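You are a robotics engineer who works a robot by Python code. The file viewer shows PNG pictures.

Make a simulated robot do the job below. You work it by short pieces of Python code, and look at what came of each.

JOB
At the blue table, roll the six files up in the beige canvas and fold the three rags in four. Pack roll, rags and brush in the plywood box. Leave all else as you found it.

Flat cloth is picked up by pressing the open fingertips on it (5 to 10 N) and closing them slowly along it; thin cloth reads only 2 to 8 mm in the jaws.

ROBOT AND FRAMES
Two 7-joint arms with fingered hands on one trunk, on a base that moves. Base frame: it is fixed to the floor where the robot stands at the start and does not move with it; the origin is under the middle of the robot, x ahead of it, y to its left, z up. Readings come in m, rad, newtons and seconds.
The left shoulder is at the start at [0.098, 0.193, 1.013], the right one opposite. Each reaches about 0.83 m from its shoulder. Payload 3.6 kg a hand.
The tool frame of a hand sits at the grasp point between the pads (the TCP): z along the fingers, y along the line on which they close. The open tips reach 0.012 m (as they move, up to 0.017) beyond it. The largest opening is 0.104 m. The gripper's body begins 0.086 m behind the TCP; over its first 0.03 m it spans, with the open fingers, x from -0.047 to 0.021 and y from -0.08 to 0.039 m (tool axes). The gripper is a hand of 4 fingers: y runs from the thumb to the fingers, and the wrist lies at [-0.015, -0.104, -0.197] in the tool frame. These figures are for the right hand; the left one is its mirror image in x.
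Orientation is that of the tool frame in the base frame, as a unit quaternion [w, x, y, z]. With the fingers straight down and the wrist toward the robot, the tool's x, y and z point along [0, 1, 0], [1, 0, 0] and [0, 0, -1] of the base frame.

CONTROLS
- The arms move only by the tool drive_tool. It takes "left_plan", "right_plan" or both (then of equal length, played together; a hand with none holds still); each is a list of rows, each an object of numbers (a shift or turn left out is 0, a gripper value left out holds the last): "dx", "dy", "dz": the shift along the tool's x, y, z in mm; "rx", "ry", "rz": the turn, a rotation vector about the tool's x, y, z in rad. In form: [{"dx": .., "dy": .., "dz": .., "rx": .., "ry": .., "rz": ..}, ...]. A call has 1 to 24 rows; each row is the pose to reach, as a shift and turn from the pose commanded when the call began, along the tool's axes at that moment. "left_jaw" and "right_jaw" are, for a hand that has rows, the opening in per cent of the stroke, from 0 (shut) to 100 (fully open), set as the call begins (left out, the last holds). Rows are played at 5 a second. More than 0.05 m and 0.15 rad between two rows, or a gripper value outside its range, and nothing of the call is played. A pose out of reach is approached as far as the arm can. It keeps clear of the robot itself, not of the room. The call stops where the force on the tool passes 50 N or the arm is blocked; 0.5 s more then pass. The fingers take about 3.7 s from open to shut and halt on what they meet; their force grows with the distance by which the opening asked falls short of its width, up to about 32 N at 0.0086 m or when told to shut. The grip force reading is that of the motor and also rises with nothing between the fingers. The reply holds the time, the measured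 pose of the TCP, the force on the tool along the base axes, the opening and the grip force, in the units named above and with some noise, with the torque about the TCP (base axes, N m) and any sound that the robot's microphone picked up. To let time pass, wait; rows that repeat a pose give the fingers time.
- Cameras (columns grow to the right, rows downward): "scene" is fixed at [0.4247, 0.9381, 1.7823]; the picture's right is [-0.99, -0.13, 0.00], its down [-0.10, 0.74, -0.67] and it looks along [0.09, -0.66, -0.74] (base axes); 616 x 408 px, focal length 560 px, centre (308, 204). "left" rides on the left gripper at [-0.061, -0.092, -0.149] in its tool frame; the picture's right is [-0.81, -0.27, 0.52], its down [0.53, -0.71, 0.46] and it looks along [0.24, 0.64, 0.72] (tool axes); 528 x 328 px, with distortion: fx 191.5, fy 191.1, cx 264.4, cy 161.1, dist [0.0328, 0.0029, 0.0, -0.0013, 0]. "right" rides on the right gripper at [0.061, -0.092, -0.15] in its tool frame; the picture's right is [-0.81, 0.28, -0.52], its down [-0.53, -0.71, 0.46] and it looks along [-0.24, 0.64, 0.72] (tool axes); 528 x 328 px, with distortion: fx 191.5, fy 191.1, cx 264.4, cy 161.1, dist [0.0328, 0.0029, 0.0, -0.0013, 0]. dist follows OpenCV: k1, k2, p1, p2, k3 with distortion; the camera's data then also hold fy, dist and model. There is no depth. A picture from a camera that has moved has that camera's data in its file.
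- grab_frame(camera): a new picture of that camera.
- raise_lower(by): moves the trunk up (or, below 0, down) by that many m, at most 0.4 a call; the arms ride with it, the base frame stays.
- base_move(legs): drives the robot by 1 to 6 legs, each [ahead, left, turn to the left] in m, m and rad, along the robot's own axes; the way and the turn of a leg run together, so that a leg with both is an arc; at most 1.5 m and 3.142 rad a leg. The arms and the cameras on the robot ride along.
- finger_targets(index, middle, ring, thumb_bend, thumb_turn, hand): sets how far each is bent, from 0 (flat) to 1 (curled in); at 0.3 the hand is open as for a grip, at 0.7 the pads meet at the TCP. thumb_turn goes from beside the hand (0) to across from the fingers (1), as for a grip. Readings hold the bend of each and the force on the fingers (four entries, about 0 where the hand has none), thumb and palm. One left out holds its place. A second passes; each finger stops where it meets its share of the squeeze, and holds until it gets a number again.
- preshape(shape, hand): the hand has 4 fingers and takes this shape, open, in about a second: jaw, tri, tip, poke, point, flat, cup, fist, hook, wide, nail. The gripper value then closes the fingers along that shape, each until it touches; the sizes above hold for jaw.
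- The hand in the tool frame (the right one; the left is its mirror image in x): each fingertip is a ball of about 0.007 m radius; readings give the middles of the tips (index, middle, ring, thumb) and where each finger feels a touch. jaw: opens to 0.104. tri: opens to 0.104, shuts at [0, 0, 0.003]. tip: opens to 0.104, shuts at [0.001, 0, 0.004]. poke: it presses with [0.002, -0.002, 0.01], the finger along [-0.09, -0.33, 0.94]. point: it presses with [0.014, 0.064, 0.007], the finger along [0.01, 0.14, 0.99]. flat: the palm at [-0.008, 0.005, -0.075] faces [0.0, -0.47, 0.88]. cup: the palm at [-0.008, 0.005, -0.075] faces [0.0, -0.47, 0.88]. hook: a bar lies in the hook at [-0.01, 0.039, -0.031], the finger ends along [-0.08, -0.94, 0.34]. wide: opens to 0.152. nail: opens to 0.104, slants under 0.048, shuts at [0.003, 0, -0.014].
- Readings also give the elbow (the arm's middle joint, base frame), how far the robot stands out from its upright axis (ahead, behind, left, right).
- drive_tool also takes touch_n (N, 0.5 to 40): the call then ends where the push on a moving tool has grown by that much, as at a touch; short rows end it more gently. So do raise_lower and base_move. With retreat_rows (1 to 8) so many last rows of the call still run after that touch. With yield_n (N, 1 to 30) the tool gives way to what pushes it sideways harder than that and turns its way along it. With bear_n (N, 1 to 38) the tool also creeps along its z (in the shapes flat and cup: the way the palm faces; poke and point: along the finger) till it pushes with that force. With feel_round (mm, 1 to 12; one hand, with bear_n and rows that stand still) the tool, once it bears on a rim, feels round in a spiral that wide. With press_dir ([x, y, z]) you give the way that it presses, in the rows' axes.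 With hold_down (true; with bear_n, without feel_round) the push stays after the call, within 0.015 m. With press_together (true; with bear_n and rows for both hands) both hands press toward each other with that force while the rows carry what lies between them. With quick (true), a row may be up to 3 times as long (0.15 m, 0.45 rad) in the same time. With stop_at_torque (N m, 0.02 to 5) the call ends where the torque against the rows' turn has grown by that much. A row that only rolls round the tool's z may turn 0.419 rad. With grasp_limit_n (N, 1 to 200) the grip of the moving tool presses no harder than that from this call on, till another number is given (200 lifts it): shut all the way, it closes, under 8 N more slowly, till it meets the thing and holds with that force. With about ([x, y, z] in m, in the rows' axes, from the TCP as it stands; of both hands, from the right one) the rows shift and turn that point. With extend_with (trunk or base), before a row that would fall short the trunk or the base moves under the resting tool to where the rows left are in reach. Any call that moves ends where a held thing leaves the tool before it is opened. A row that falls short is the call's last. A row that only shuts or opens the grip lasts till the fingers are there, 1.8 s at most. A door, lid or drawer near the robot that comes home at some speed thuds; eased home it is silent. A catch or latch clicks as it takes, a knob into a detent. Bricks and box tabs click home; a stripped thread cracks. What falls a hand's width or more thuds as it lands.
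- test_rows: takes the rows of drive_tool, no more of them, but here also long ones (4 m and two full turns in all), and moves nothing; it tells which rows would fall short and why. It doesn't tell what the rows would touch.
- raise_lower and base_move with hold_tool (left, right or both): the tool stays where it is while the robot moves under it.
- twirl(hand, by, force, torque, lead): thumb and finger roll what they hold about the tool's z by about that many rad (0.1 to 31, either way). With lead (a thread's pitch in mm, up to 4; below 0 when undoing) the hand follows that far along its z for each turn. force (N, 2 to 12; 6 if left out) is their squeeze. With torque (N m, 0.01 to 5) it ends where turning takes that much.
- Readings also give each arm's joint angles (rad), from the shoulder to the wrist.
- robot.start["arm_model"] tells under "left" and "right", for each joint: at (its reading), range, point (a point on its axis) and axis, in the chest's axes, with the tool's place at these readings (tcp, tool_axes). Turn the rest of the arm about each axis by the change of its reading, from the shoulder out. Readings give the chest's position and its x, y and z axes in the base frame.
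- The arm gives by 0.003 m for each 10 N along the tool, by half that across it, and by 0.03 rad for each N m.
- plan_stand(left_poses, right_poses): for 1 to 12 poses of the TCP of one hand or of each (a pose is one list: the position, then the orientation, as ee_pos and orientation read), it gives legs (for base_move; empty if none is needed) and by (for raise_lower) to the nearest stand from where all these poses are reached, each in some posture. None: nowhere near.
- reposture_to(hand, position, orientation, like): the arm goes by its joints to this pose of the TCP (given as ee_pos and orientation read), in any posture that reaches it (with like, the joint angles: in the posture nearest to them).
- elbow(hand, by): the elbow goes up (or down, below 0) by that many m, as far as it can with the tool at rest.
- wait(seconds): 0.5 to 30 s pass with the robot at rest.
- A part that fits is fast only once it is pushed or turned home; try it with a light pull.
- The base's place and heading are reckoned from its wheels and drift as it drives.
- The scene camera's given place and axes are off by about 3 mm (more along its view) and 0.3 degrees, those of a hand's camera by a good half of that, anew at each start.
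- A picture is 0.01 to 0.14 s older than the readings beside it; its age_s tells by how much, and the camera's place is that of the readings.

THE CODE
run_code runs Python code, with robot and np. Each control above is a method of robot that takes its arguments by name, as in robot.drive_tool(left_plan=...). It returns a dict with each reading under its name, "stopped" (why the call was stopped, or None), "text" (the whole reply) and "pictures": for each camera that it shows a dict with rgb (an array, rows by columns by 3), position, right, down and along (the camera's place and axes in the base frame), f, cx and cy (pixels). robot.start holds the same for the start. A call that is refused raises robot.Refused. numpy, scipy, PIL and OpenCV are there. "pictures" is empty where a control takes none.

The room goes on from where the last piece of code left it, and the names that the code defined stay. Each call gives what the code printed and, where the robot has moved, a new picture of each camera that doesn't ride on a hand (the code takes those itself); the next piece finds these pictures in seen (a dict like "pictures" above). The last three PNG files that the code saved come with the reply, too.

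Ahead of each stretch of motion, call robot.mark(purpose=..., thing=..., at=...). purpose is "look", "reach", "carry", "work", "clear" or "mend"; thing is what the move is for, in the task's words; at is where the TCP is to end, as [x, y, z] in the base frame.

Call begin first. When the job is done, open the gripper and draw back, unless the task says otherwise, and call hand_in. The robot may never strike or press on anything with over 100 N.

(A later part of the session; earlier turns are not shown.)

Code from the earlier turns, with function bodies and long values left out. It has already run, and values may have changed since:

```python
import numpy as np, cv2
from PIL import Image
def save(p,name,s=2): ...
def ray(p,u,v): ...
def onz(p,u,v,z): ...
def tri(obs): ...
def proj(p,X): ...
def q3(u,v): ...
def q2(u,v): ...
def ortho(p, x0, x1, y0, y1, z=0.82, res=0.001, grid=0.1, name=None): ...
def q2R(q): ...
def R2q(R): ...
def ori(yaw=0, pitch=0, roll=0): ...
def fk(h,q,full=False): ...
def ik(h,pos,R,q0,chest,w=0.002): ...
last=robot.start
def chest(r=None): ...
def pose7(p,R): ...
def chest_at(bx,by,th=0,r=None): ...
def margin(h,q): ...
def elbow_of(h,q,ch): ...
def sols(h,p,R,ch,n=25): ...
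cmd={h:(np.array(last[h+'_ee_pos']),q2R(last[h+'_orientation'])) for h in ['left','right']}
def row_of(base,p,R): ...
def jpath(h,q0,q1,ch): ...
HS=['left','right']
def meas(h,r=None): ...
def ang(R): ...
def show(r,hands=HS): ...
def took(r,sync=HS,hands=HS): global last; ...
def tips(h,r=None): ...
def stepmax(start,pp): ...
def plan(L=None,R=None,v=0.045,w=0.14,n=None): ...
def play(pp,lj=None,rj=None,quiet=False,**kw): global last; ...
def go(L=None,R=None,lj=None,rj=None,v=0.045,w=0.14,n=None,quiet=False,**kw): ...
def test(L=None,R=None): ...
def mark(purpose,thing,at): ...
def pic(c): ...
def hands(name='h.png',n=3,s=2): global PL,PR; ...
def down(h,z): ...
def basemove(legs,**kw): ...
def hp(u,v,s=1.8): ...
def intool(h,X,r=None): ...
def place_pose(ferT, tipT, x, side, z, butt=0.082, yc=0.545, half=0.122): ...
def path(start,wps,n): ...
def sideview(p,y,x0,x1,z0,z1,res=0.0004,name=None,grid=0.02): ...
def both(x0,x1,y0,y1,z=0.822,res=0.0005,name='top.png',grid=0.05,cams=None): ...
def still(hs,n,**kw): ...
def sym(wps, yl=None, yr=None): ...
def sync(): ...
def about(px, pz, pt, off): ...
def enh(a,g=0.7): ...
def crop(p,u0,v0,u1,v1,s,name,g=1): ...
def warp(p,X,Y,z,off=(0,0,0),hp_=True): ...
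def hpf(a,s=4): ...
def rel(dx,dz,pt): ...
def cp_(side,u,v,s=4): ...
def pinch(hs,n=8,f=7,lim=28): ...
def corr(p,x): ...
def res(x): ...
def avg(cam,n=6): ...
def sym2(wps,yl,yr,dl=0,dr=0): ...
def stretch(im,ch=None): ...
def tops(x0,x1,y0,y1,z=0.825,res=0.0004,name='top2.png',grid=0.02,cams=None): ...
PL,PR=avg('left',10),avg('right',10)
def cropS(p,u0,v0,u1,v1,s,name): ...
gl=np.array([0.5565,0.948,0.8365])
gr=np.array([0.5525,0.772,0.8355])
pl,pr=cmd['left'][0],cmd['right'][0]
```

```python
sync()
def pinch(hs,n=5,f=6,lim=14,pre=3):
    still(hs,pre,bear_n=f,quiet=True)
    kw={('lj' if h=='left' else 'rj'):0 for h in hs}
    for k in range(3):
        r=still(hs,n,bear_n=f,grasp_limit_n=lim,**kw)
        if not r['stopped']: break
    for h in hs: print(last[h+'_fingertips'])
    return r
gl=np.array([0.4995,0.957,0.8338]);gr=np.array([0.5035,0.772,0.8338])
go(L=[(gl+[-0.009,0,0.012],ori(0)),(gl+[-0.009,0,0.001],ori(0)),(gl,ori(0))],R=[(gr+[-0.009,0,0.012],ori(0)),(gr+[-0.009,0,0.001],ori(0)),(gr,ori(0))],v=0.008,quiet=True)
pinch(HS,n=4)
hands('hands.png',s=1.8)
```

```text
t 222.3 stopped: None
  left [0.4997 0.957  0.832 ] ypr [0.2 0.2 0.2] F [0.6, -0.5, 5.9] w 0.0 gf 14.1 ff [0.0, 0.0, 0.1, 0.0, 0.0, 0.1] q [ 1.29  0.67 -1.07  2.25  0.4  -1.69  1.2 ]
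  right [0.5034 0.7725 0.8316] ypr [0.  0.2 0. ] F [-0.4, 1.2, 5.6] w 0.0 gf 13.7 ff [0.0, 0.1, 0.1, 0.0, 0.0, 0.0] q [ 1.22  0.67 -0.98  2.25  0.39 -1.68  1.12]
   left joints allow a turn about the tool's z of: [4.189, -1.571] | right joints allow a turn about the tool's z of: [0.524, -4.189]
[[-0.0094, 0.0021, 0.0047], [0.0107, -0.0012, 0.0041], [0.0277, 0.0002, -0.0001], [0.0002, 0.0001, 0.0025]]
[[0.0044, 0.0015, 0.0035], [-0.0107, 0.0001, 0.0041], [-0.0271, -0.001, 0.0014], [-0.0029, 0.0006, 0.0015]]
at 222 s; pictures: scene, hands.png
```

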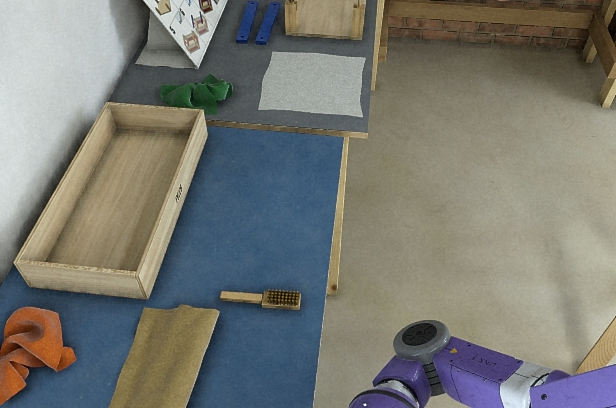

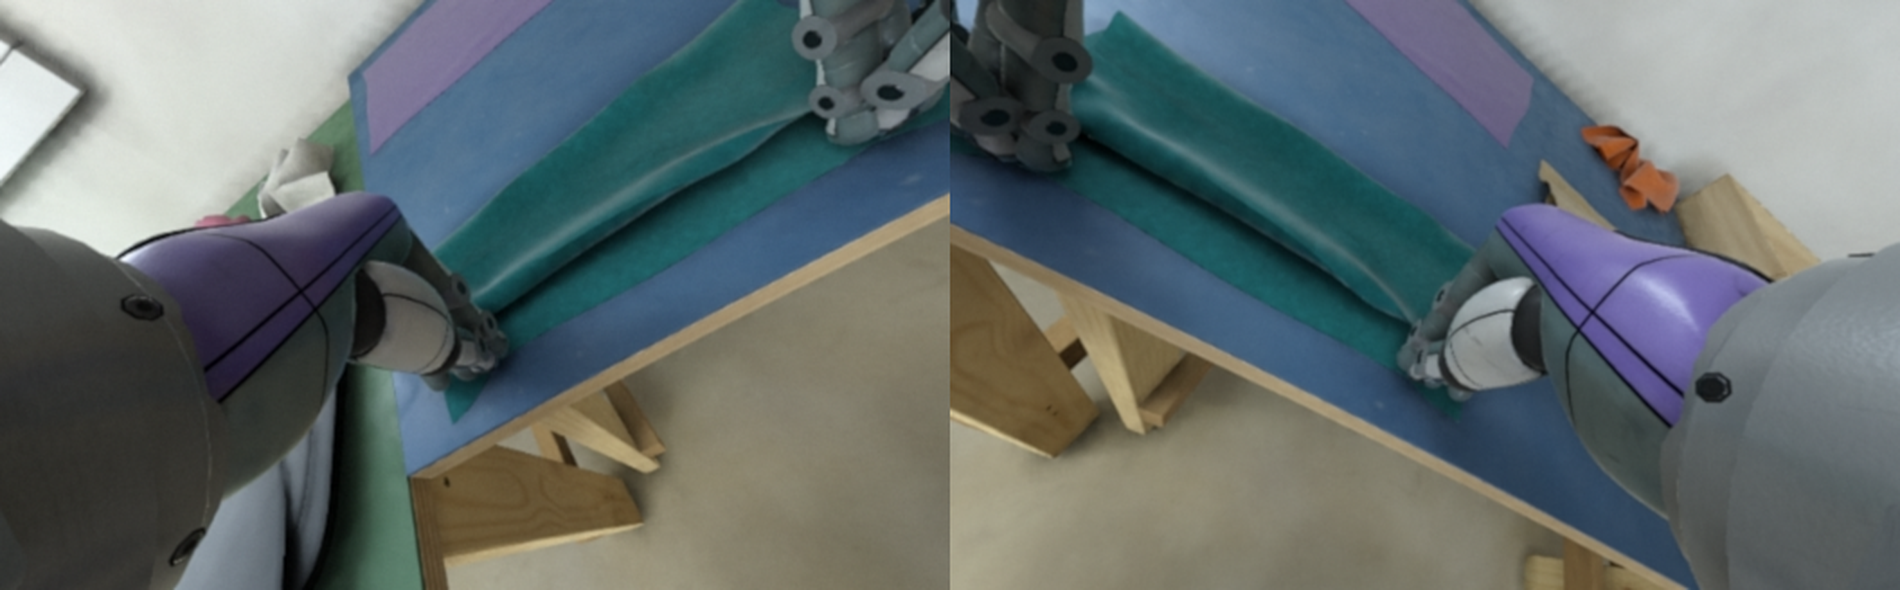

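```python
sync()
pl,pr=cmd['left'][0],cmd['right'][0]
go(L=[(pl+[0.005,0,0.03],ori(0))],R=[(pr+[0.005,0,0.03],ori(0))],n=4)
hands('hands.png',s=1.8)
```

```text
t 223.6 stopped: None
  left [0.5048 0.9576 0.8596] ypr [-0.3  0.  -0.2] F [0.3, 0.0, 0.6] w 0.0 gf 2.7 ff [0.1, 0.1, 0.0, 0.0, 0.0, 0.1] q [ 1.34  0.66 -1.02  2.27  0.48 -1.74  1.18]
  right [0.5084 0.7715 0.8579] ypr [ 0. -0.  0.] F [0.2, 0.2, -0.5] w 0.0 gf 2.6 ff [0.0, 0.0, 0.0, 0.1, 0.0, 0.1] q [ 1.27  0.66 -0.94  2.26  0.46 -1.74  1.1 ]
   left joints allow a turn about the tool's z of: [4.189, -0.349] | right joints allow a turn about the tool's z of: [0.349, -4.189]
at 224 s; pictures: scene, hands.png
```

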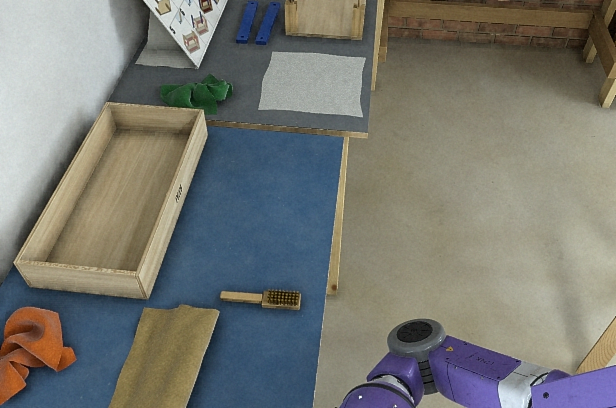

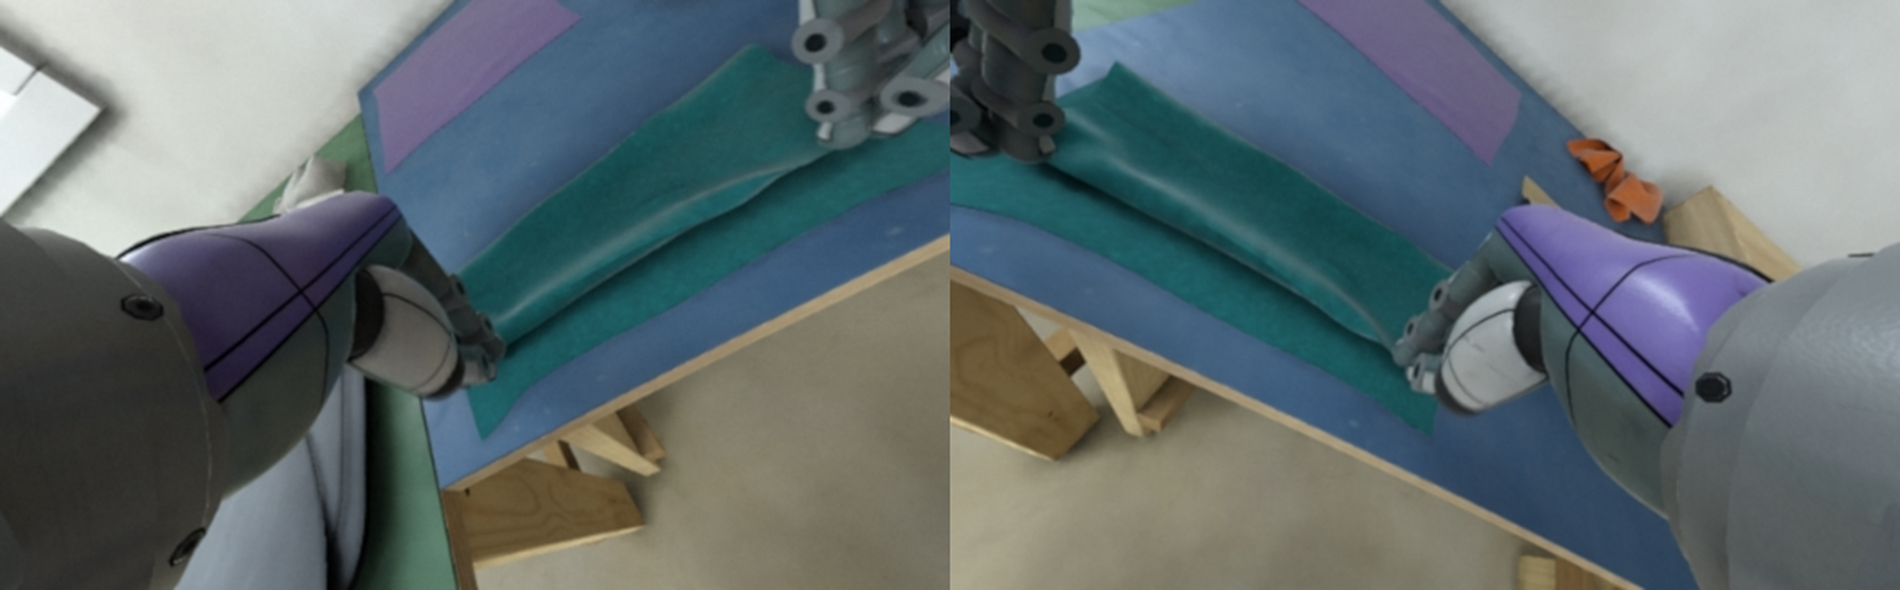

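```python
sync()
mark('mend','teal rag',(0.585,0.775,0.835))
go(L=[((0.575,0.955,0.865),ori(0,-2))],R=[((0.59,0.775,0.865),ori(0,-2))],lj=36,rj=36,n=6,quiet=True)
hands('hands.png',s=1.8,n=6);tops(0.44,0.68,0.69,1.03,z=0.826)
```

```text
at 226 s; pictures: scene, hands.png, top2.png
```

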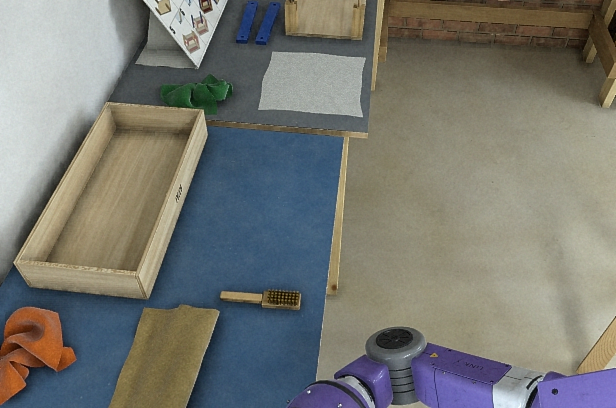

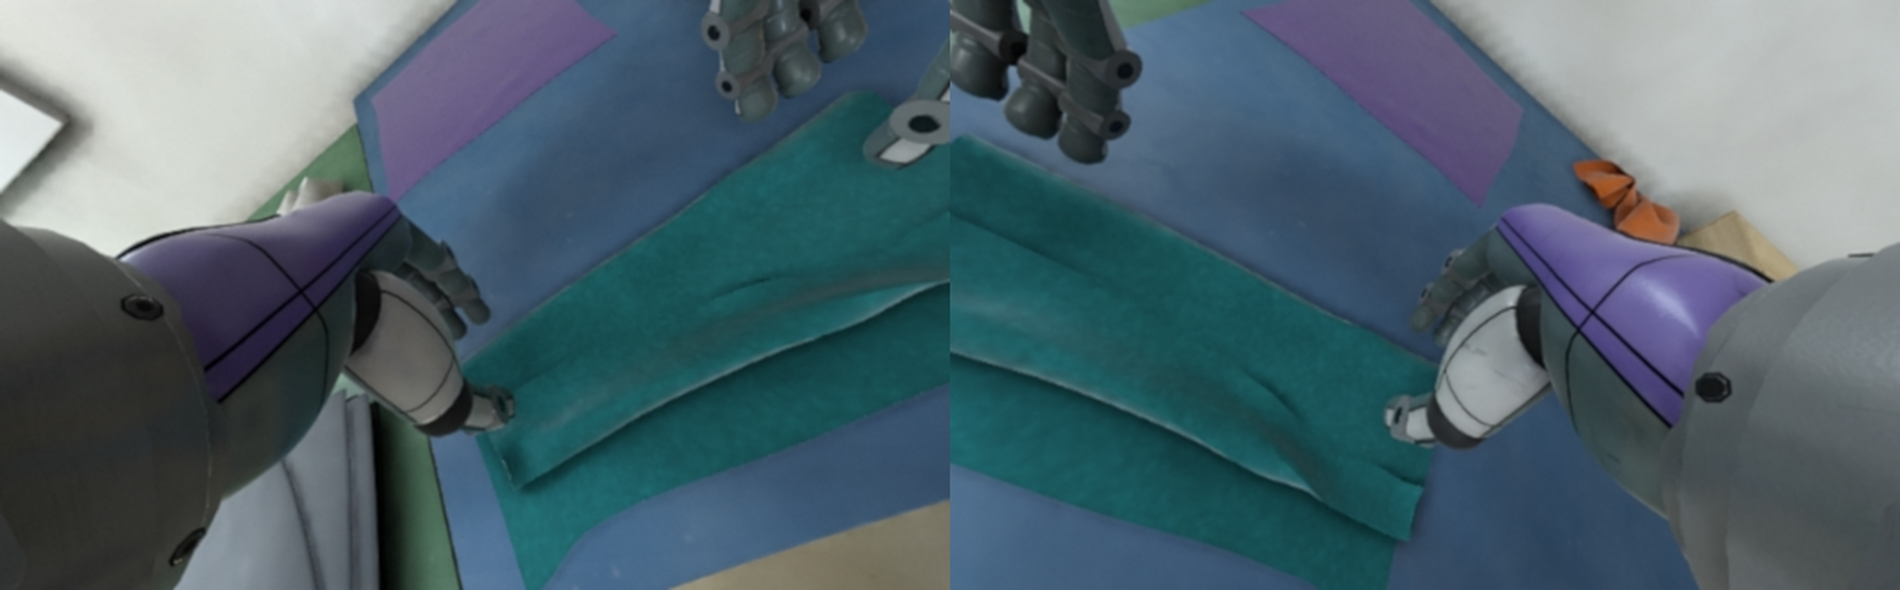

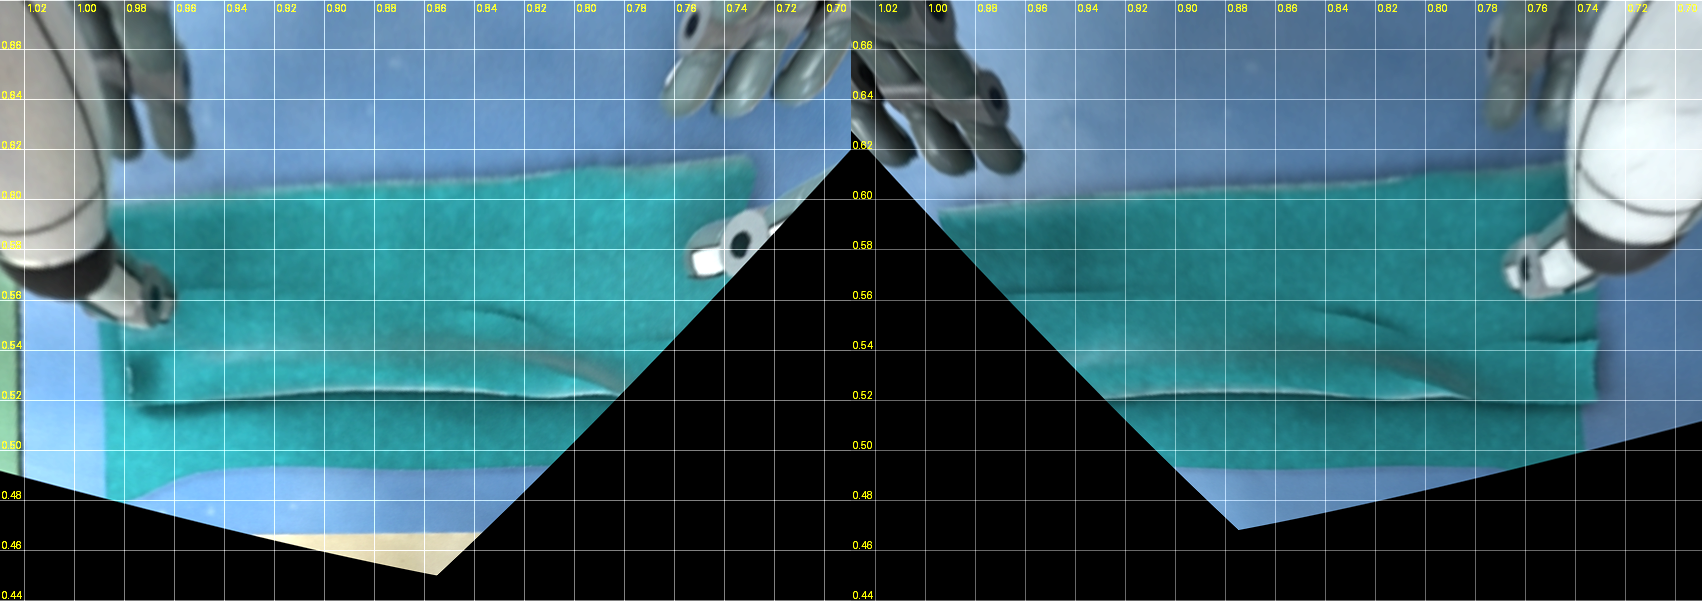

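```python
hands('hands.png')
tops(0.44,0.72,0.70,1.04,0.822,0.0005)
print(meas('left'),meas('right'))
```

```text
(array([0.575 , 0.9545, 0.865 ]), array([[ 0.    ,  0.9993, -0.0368],
       [ 1.    ,  0.    ,  0.    ],
       [ 0.    , -0.0368, -0.9993]])) (array([0.5904, 0.7759, 0.8653]), array([[-0.    ,  0.9993, -0.0382],
       [ 1.    , -0.    , -0.0014],
       [-0.0014, -0.0382, -0.9993]]))
at 226 s; pictures: top2.png
```

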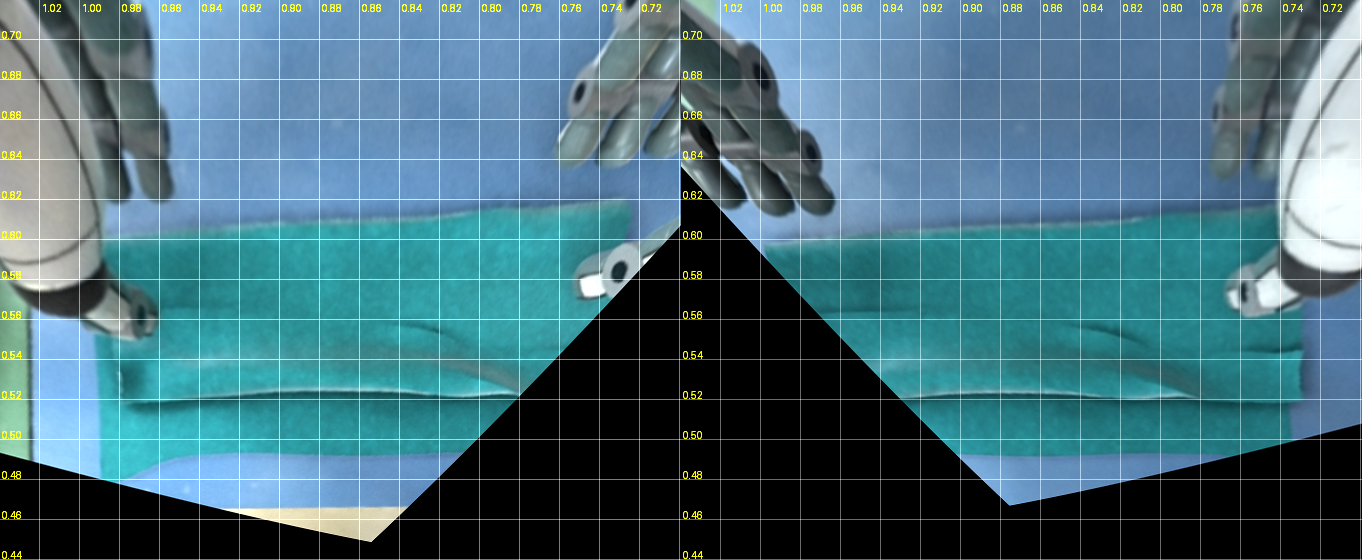

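```python
print(last['left_fingertips'],last['right_fingertips'])
sync()
mark('mend','teal rag',[0.58,0.95,0.834])
r=go(L=[((0.5795,0.948,0.845),ori(0,-2)),((0.5795,0.948,0.8345),ori(0,-2))],R=[((0.585,0.776,0.845),ori(0,-2)),((0.585,0.776,0.8345),ori(0,-2))],lj=33,rj=36,v=0.012)
print(last['left_fingertips'],last['right_fingertips'])
hands('hands.png')
tops(0.44,0.72,0.70,1.04,0.824,0.0005)
```

```text
[[-0.006, 0.0267, 0.0047], [0.0115, 0.0255, 0.0041], [0.0281, 0.0257, -0.0001], [0.0002, -0.0253, 0.0024]] [[0.0057, 0.0254, 0.0045], [-0.0107, 0.0257, 0.0041], [-0.0261, 0.0251, -0.0008], [0.0, -0.027, 0.0031]]
t 227.6 stopped: None
  left [0.579  0.948  0.8347] ypr [ 0.  -2.1  0. ] F [0.4, 0.0, 0.7] w 0.0337 gf 0.0 ff [0.1, 0.1, 0.0, 0.1, 0.1, 0.0] q [ 1.4   0.56 -1.03  1.92  0.5  -1.57  1.04]
  right [0.5845 0.7756 0.8341] ypr [-0.  -2.2 -0.1] F [-0.1, 0.2, -0.5] w 0.0363 gf 0.0 ff [0.0, 0.1, 0.0, 0.0, 0.0, 0.1] q [ 1.35  0.56 -0.94  1.91  0.49 -1.57  0.96]
   left joints allow a turn about the tool's z of: [3.491, -2.094] | right joints allow a turn about the tool's z of: [0.698, -3.491]
[[-0.0057, 0.0243, 0.0044], [0.0106, 0.0249, 0.0041], [0.028, 0.0243, -0.0006], [0.0002, -0.0253, 0.0024]] [[0.0057, 0.0254, 0.0045], [-0.0107, 0.0257, 0.0041], [-0.0261, 0.0251, -0.0008], [0.0, -0.027, 0.0031]]
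at 228 s; pictures: scene, top2.png
```

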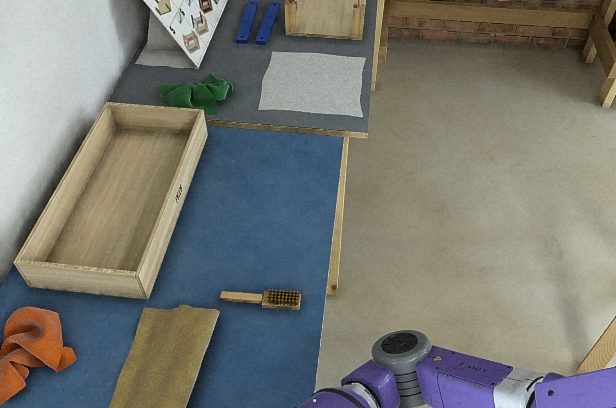

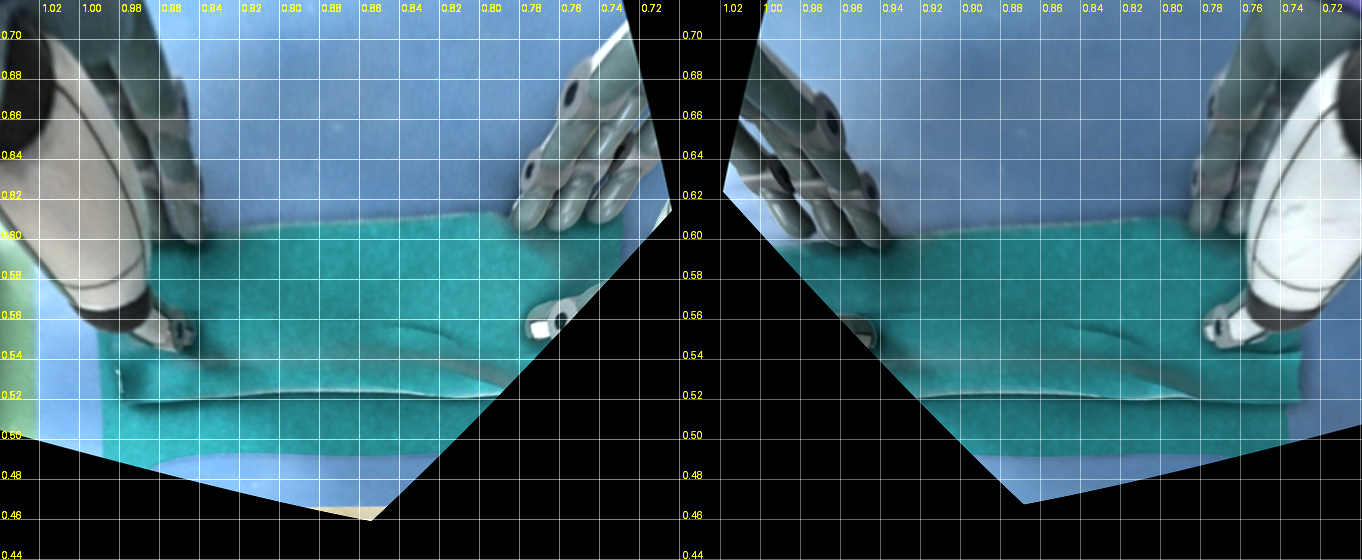

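```python
r=pinch(HS,n=5,f=7,lim=28)
hands('hands2.png')
```

```text
t 231.6 stopped: None
  left [0.579  0.9478 0.8336] ypr [-0.  -1.9 -0.1] F [-0.6, 0.2, 7.3] w 0.0 gf 27.5 ff [0.1, 0.0, 0.0, 0.0, 0.0, 0.0] q [ 1.4   0.56 -1.02  1.92  0.5  -1.57  1.04]
  right [0.5854 0.7759 0.8335] ypr [ 0.  -1.6  0. ] F [0.2, 0.2, 6.8] w 0.0 gf 28.0 ff [0.0, 0.0, 0.0, 0.0, 0.0, 0.0] q [ 1.34  0.56 -0.94  1.91  0.48 -1.56  0.97]
   left joints allow a turn about the tool's z of: [3.491, -2.094] | right joints allow a turn about the tool's z of: [0.698, -3.491]
[[-0.0059, 0.0047, 0.0045], [0.0103, 0.0043, 0.0041], [0.0277, 0.0, -0.0004], [-0.0003, -0.009, 0.0036]]
[[0.0053, 0.0056, 0.0053], [-0.0058, 0.0055, 0.0053], [-0.0266, -0.0002, 0.0], [0.0011, -0.0066, 0.0043]]
at 232 s; pictures: scene
```

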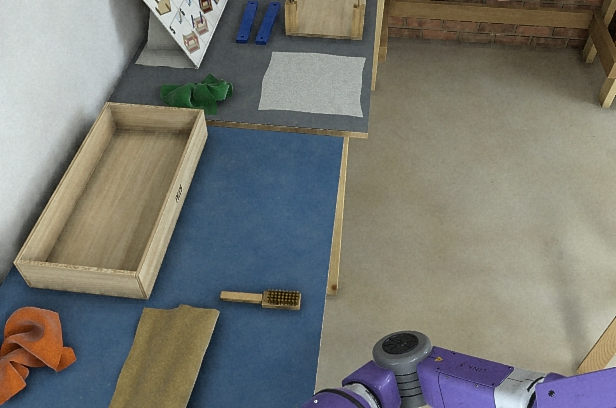

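```python
def H(name='hands.png',n=3): hands(name,n=n,s=1.8)
H()
```

```text
at 236 s; pictures: hands.png
```

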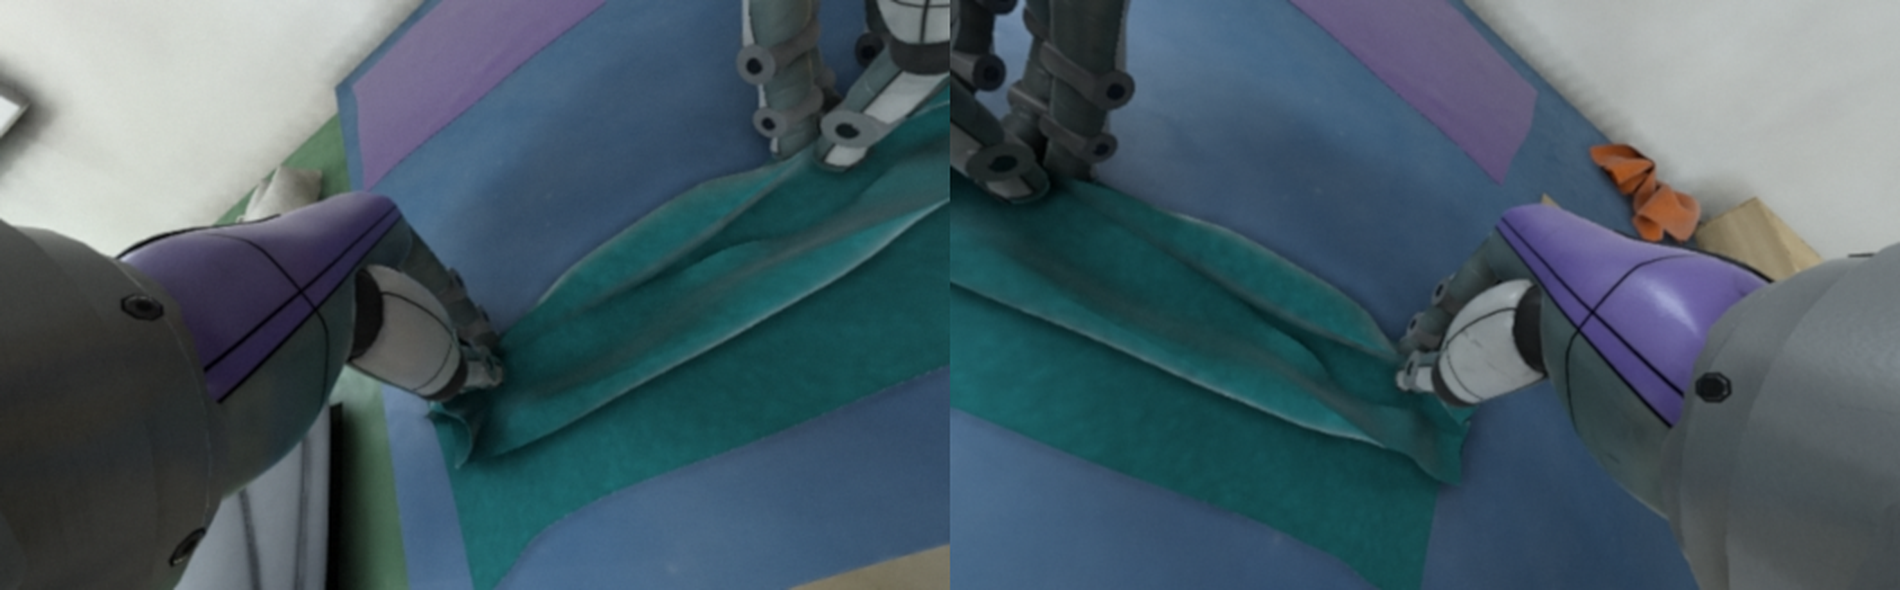

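```python
mark('mend','teal rag',[0.56,0.95,0.96])
r=go(L=[((0.579,0.948,0.86),ori(0,-2)),((0.56,0.948,0.96),ori(0,-2))],R=[((0.585,0.776,0.86),ori(0,-2)),((0.56,0.776,0.96),ori(0,-2))],v=0.025)
sync();H()
```

```text
t 238.0 stopped: None
  left [0.5602 0.9481 0.9569] ypr [ 0.  -2.1  0. ] F [0.3, -0.4, 0.1] w 0.0 gf 28.2 ff [0.0, 0.0, 0.0, 0.0, 0.0, 0.0] q [ 1.65  0.55 -0.95  2.05  0.76 -1.84  1.09]
  right [0.5594 0.7756 0.9555] ypr [-0.  -2.3 -0.1] F [0.1, 0.9, -0.4] w 0.0 gf 27.6 ff [0.0, 0.0, 0.0, 0.0, 0.0, 0.0] q [ 1.59  0.56 -0.87  2.07  0.74 -1.86  1.03]
   left joints allow a turn about the tool's z of: [3.665, -2.269] | right joints allow a turn about the tool's z of: [2.269, -3.665]
at 239 s; pictures: scene, hands.png
```

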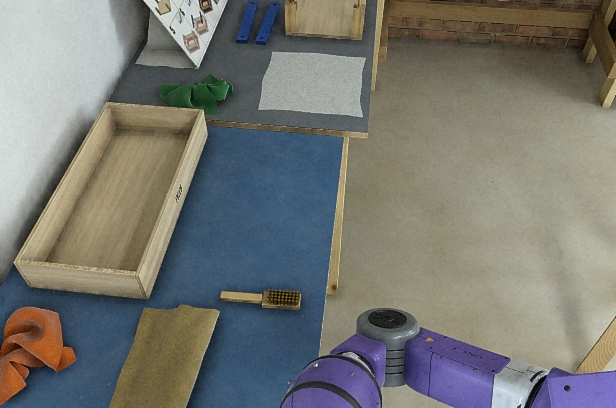

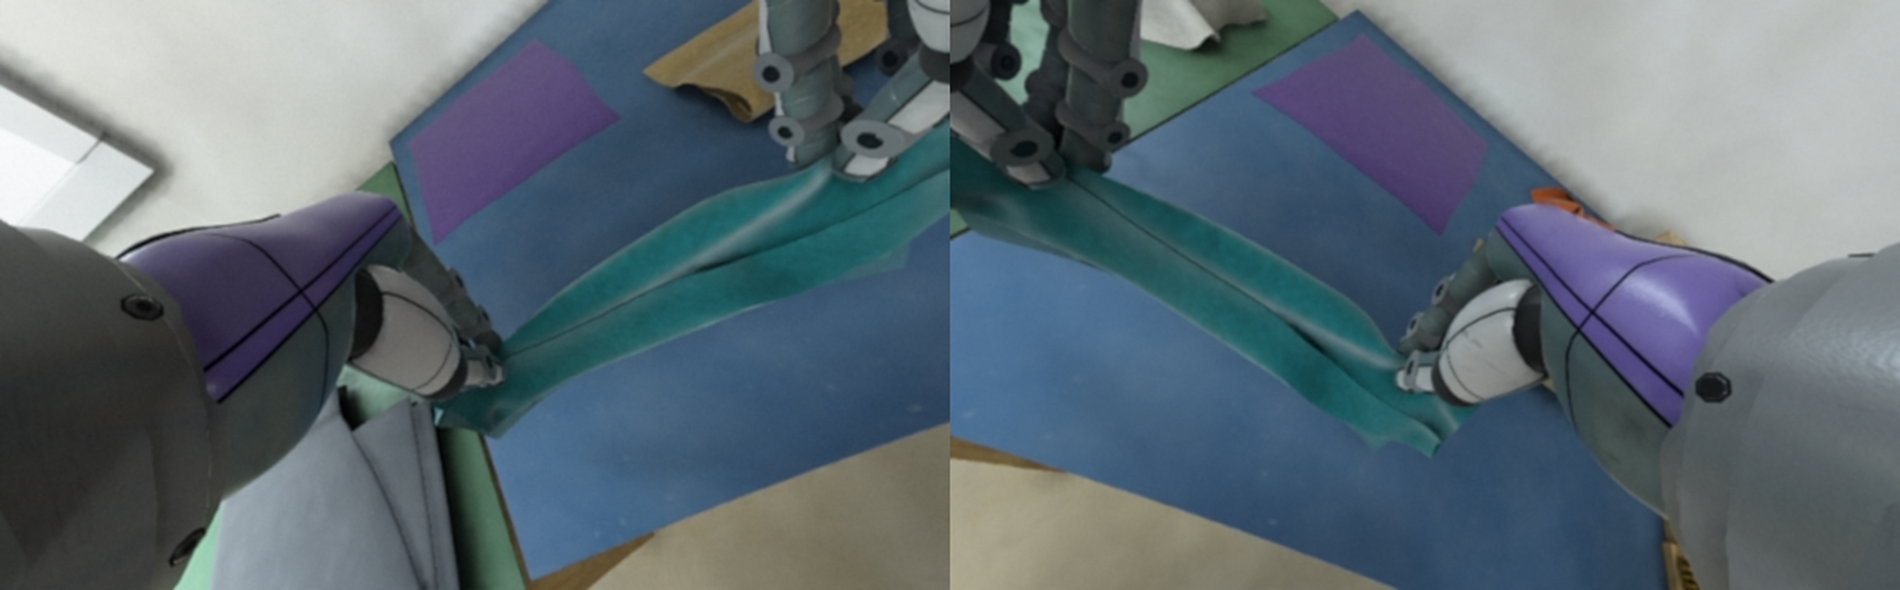

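```python
mark('mend','teal rag',[0.70,0.948,0.836])
r=go(**sym2([(0.575,0.93,-2),(0.605,0.905,-2),(0.665,0.855,-2),(0.70,0.838,-2)],0.948,0.776),v=0.018)
H()
tops(0.52,0.80,0.70,1.04,0.824,0.0005)
```

```text
t 242.0 stopped: None
  left [0.6999 0.9487 0.8377] ypr [ 0.  -2.3  0. ] F [0.1, -0.6, 0.2] w 0.0 gf 27.8 ff [0.0, 0.0, 0.0, 0.1, 0.1, 0.1] q [ 1.6   0.37 -1.05  1.35  0.6  -1.32  0.82]
  right [0.7011 0.7759 0.8381] ypr [ 0.  -1.9  0. ] F [0.1, 1.0, 0.0] w 0.0 gf 28.0 ff [0.0, 0.0, 0.0, 0.0, 0.0, 0.0] q [ 1.55  0.38 -0.96  1.36  0.56 -1.34  0.76]
   left joints allow a turn about the tool's z of: [1.396, -1.222] | right joints allow a turn about the tool's z of: [1.222, -1.396]
at 243 s; pictures: scene, hands.png, top2.png
```

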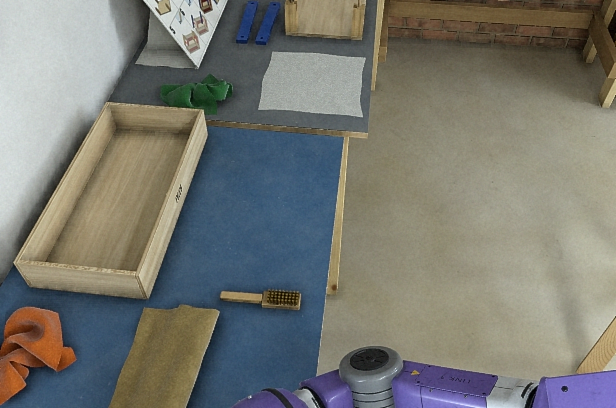

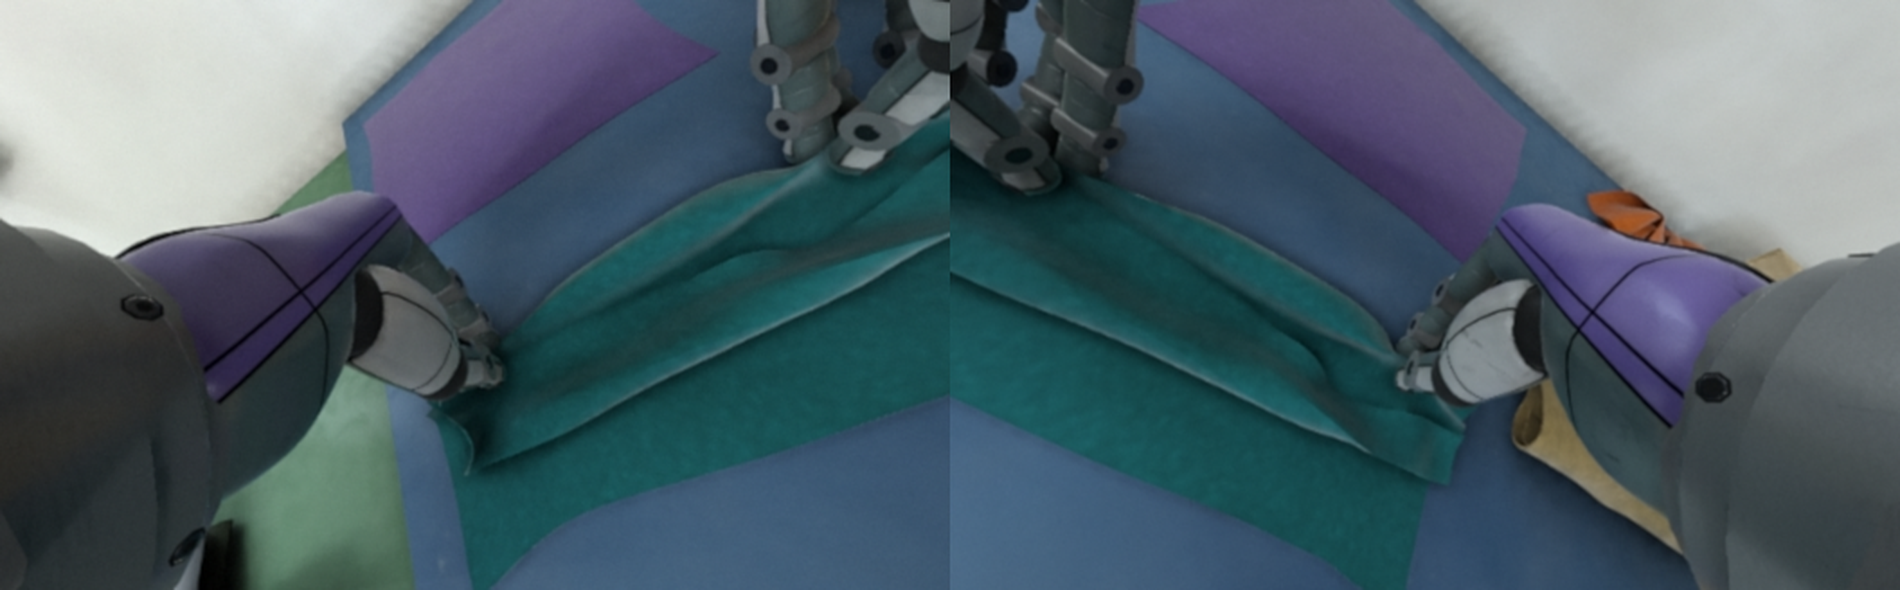

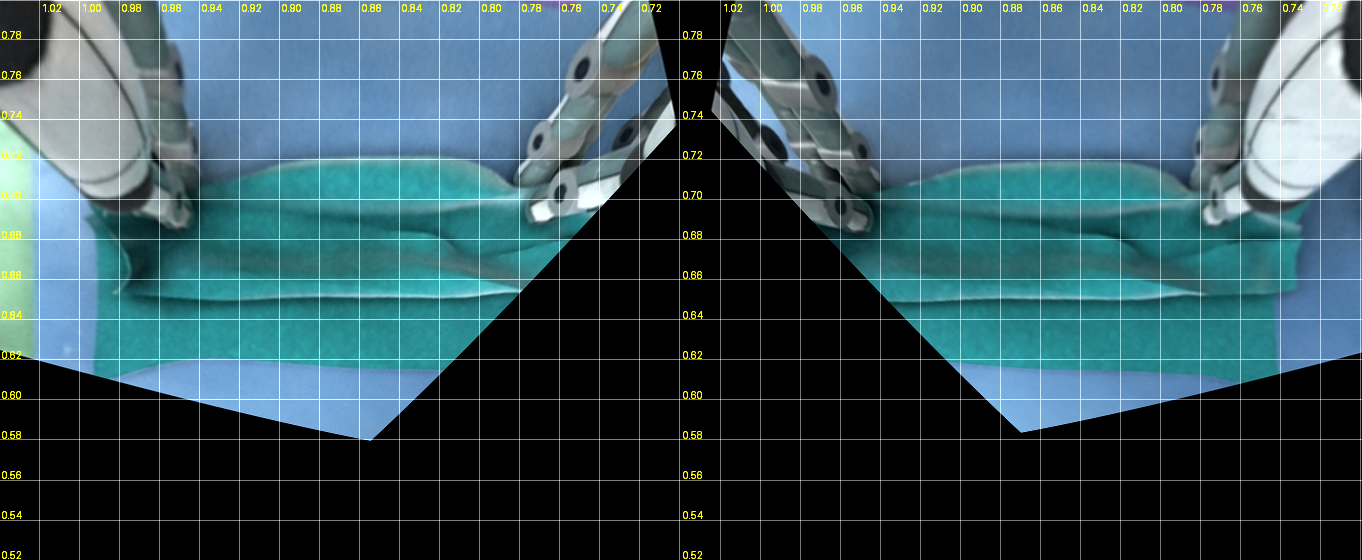

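```python
PL,PR=avg('left',8),avg('right',8)
def zoom(p,u0,v0,u1,v1,s):
    a=Image.fromarray(p['rgb'][v0:v1,u0:u1]).resize((int((u1-u0)*s),int((v1-v0)*s)),Image.LANCZOS)
    return np.array(stretch(a))
a=zoom(PL,220,70,528,290,4);Image.fromarray(a).save('zl.png')
b=zoom(PR,0,70,308,290,4);Image.fromarray(b).save('zr.png')
```

```text
at 247 s; pictures: zl.png, zr.png
```

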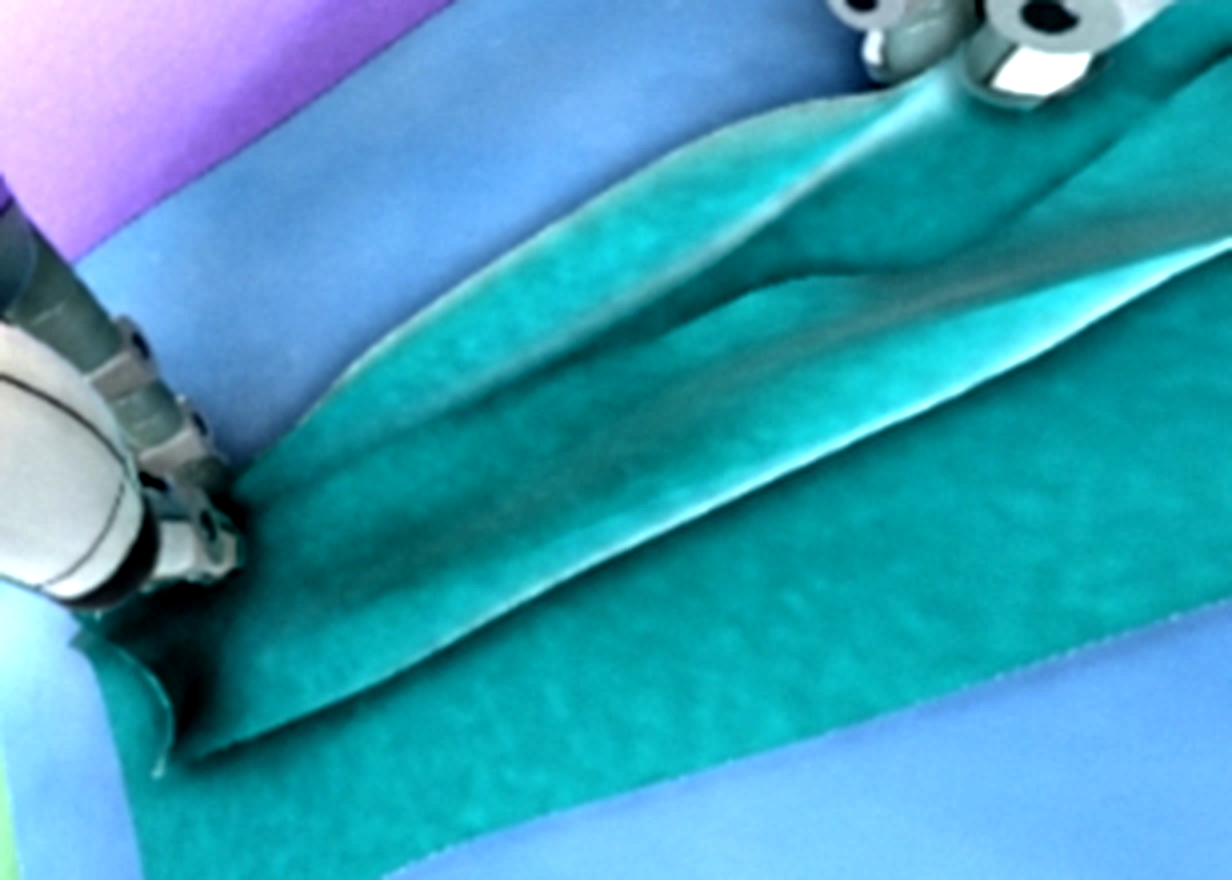

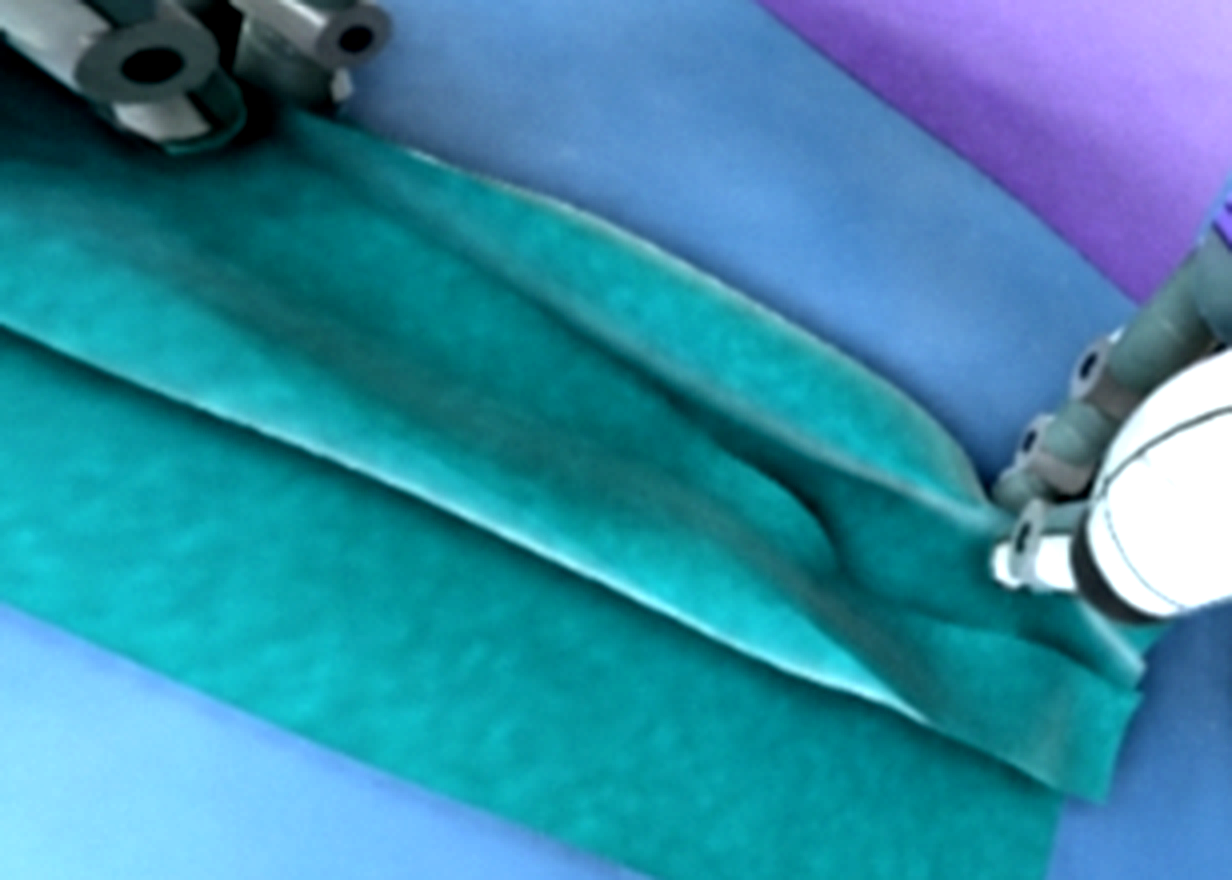

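```python
mark('mend','teal rag',[0.717,0.948,0.845])
r=go(L=[((0.70,0.948,0.8335),ori(0,-2))],n=2)
r=go(L=[((0.717,0.948,0.8335),ori(0,-2))],n=7,lj=36,bear_n=3)
r=go(L=[((0.717,0.948,0.85),ori(-10,-2)),((0.712,0.952,0.858),ori(-50,-2))],v=0.015)
cmd['left']=meas('left')
H()
tops(0.56,0.80,0.70,1.04,0.824,0.0005)
```

```text
t 248.2 stopped: None
  left [0.6999 0.9487 0.8341] ypr [ 0.  -2.1  0. ] F [0.2, -0.5, 3.3] w 0.0 gf 28.0 ff [0.1, 0.0, 0.1, 0.1, 0.1, 0.0] q [ 1.59  0.37 -1.05  1.35  0.59 -1.32  0.82]
   left joints allow a turn about the tool's z of: [1.396, -1.047]
t 250.2 stopped: None
  left [0.7173 0.9488 0.8329] ypr [ 0.  -1.9  0. ] F [0.4, -0.2, 2.2] w 0.0385 gf 0.1 ff [1.3, 0.0, 0.1, 0.0, 0.0, 0.0] q [ 1.62  0.33 -1.04  1.24  0.6  -1.27  0.77]
   left joints allow a turn about the tool's z of: [1.222, -1.047]
t 252.4 stopped: None
  left [0.7116 0.9512 0.8569] ypr [-49.9  -2.1   0. ] F [0.3, -0.3, 0.9] w 0.0385 gf 0.0 ff [0.0, 0.0, 0.0, 0.1, 0.0, 0.0] q [ 1.68  0.37 -0.95  1.04  1.22 -1.17 -0.4 ]
   left joints allow a turn about the tool's z of: [0.524, -2.094]
at 253 s; pictures: scene, hands.png, top2.png
```

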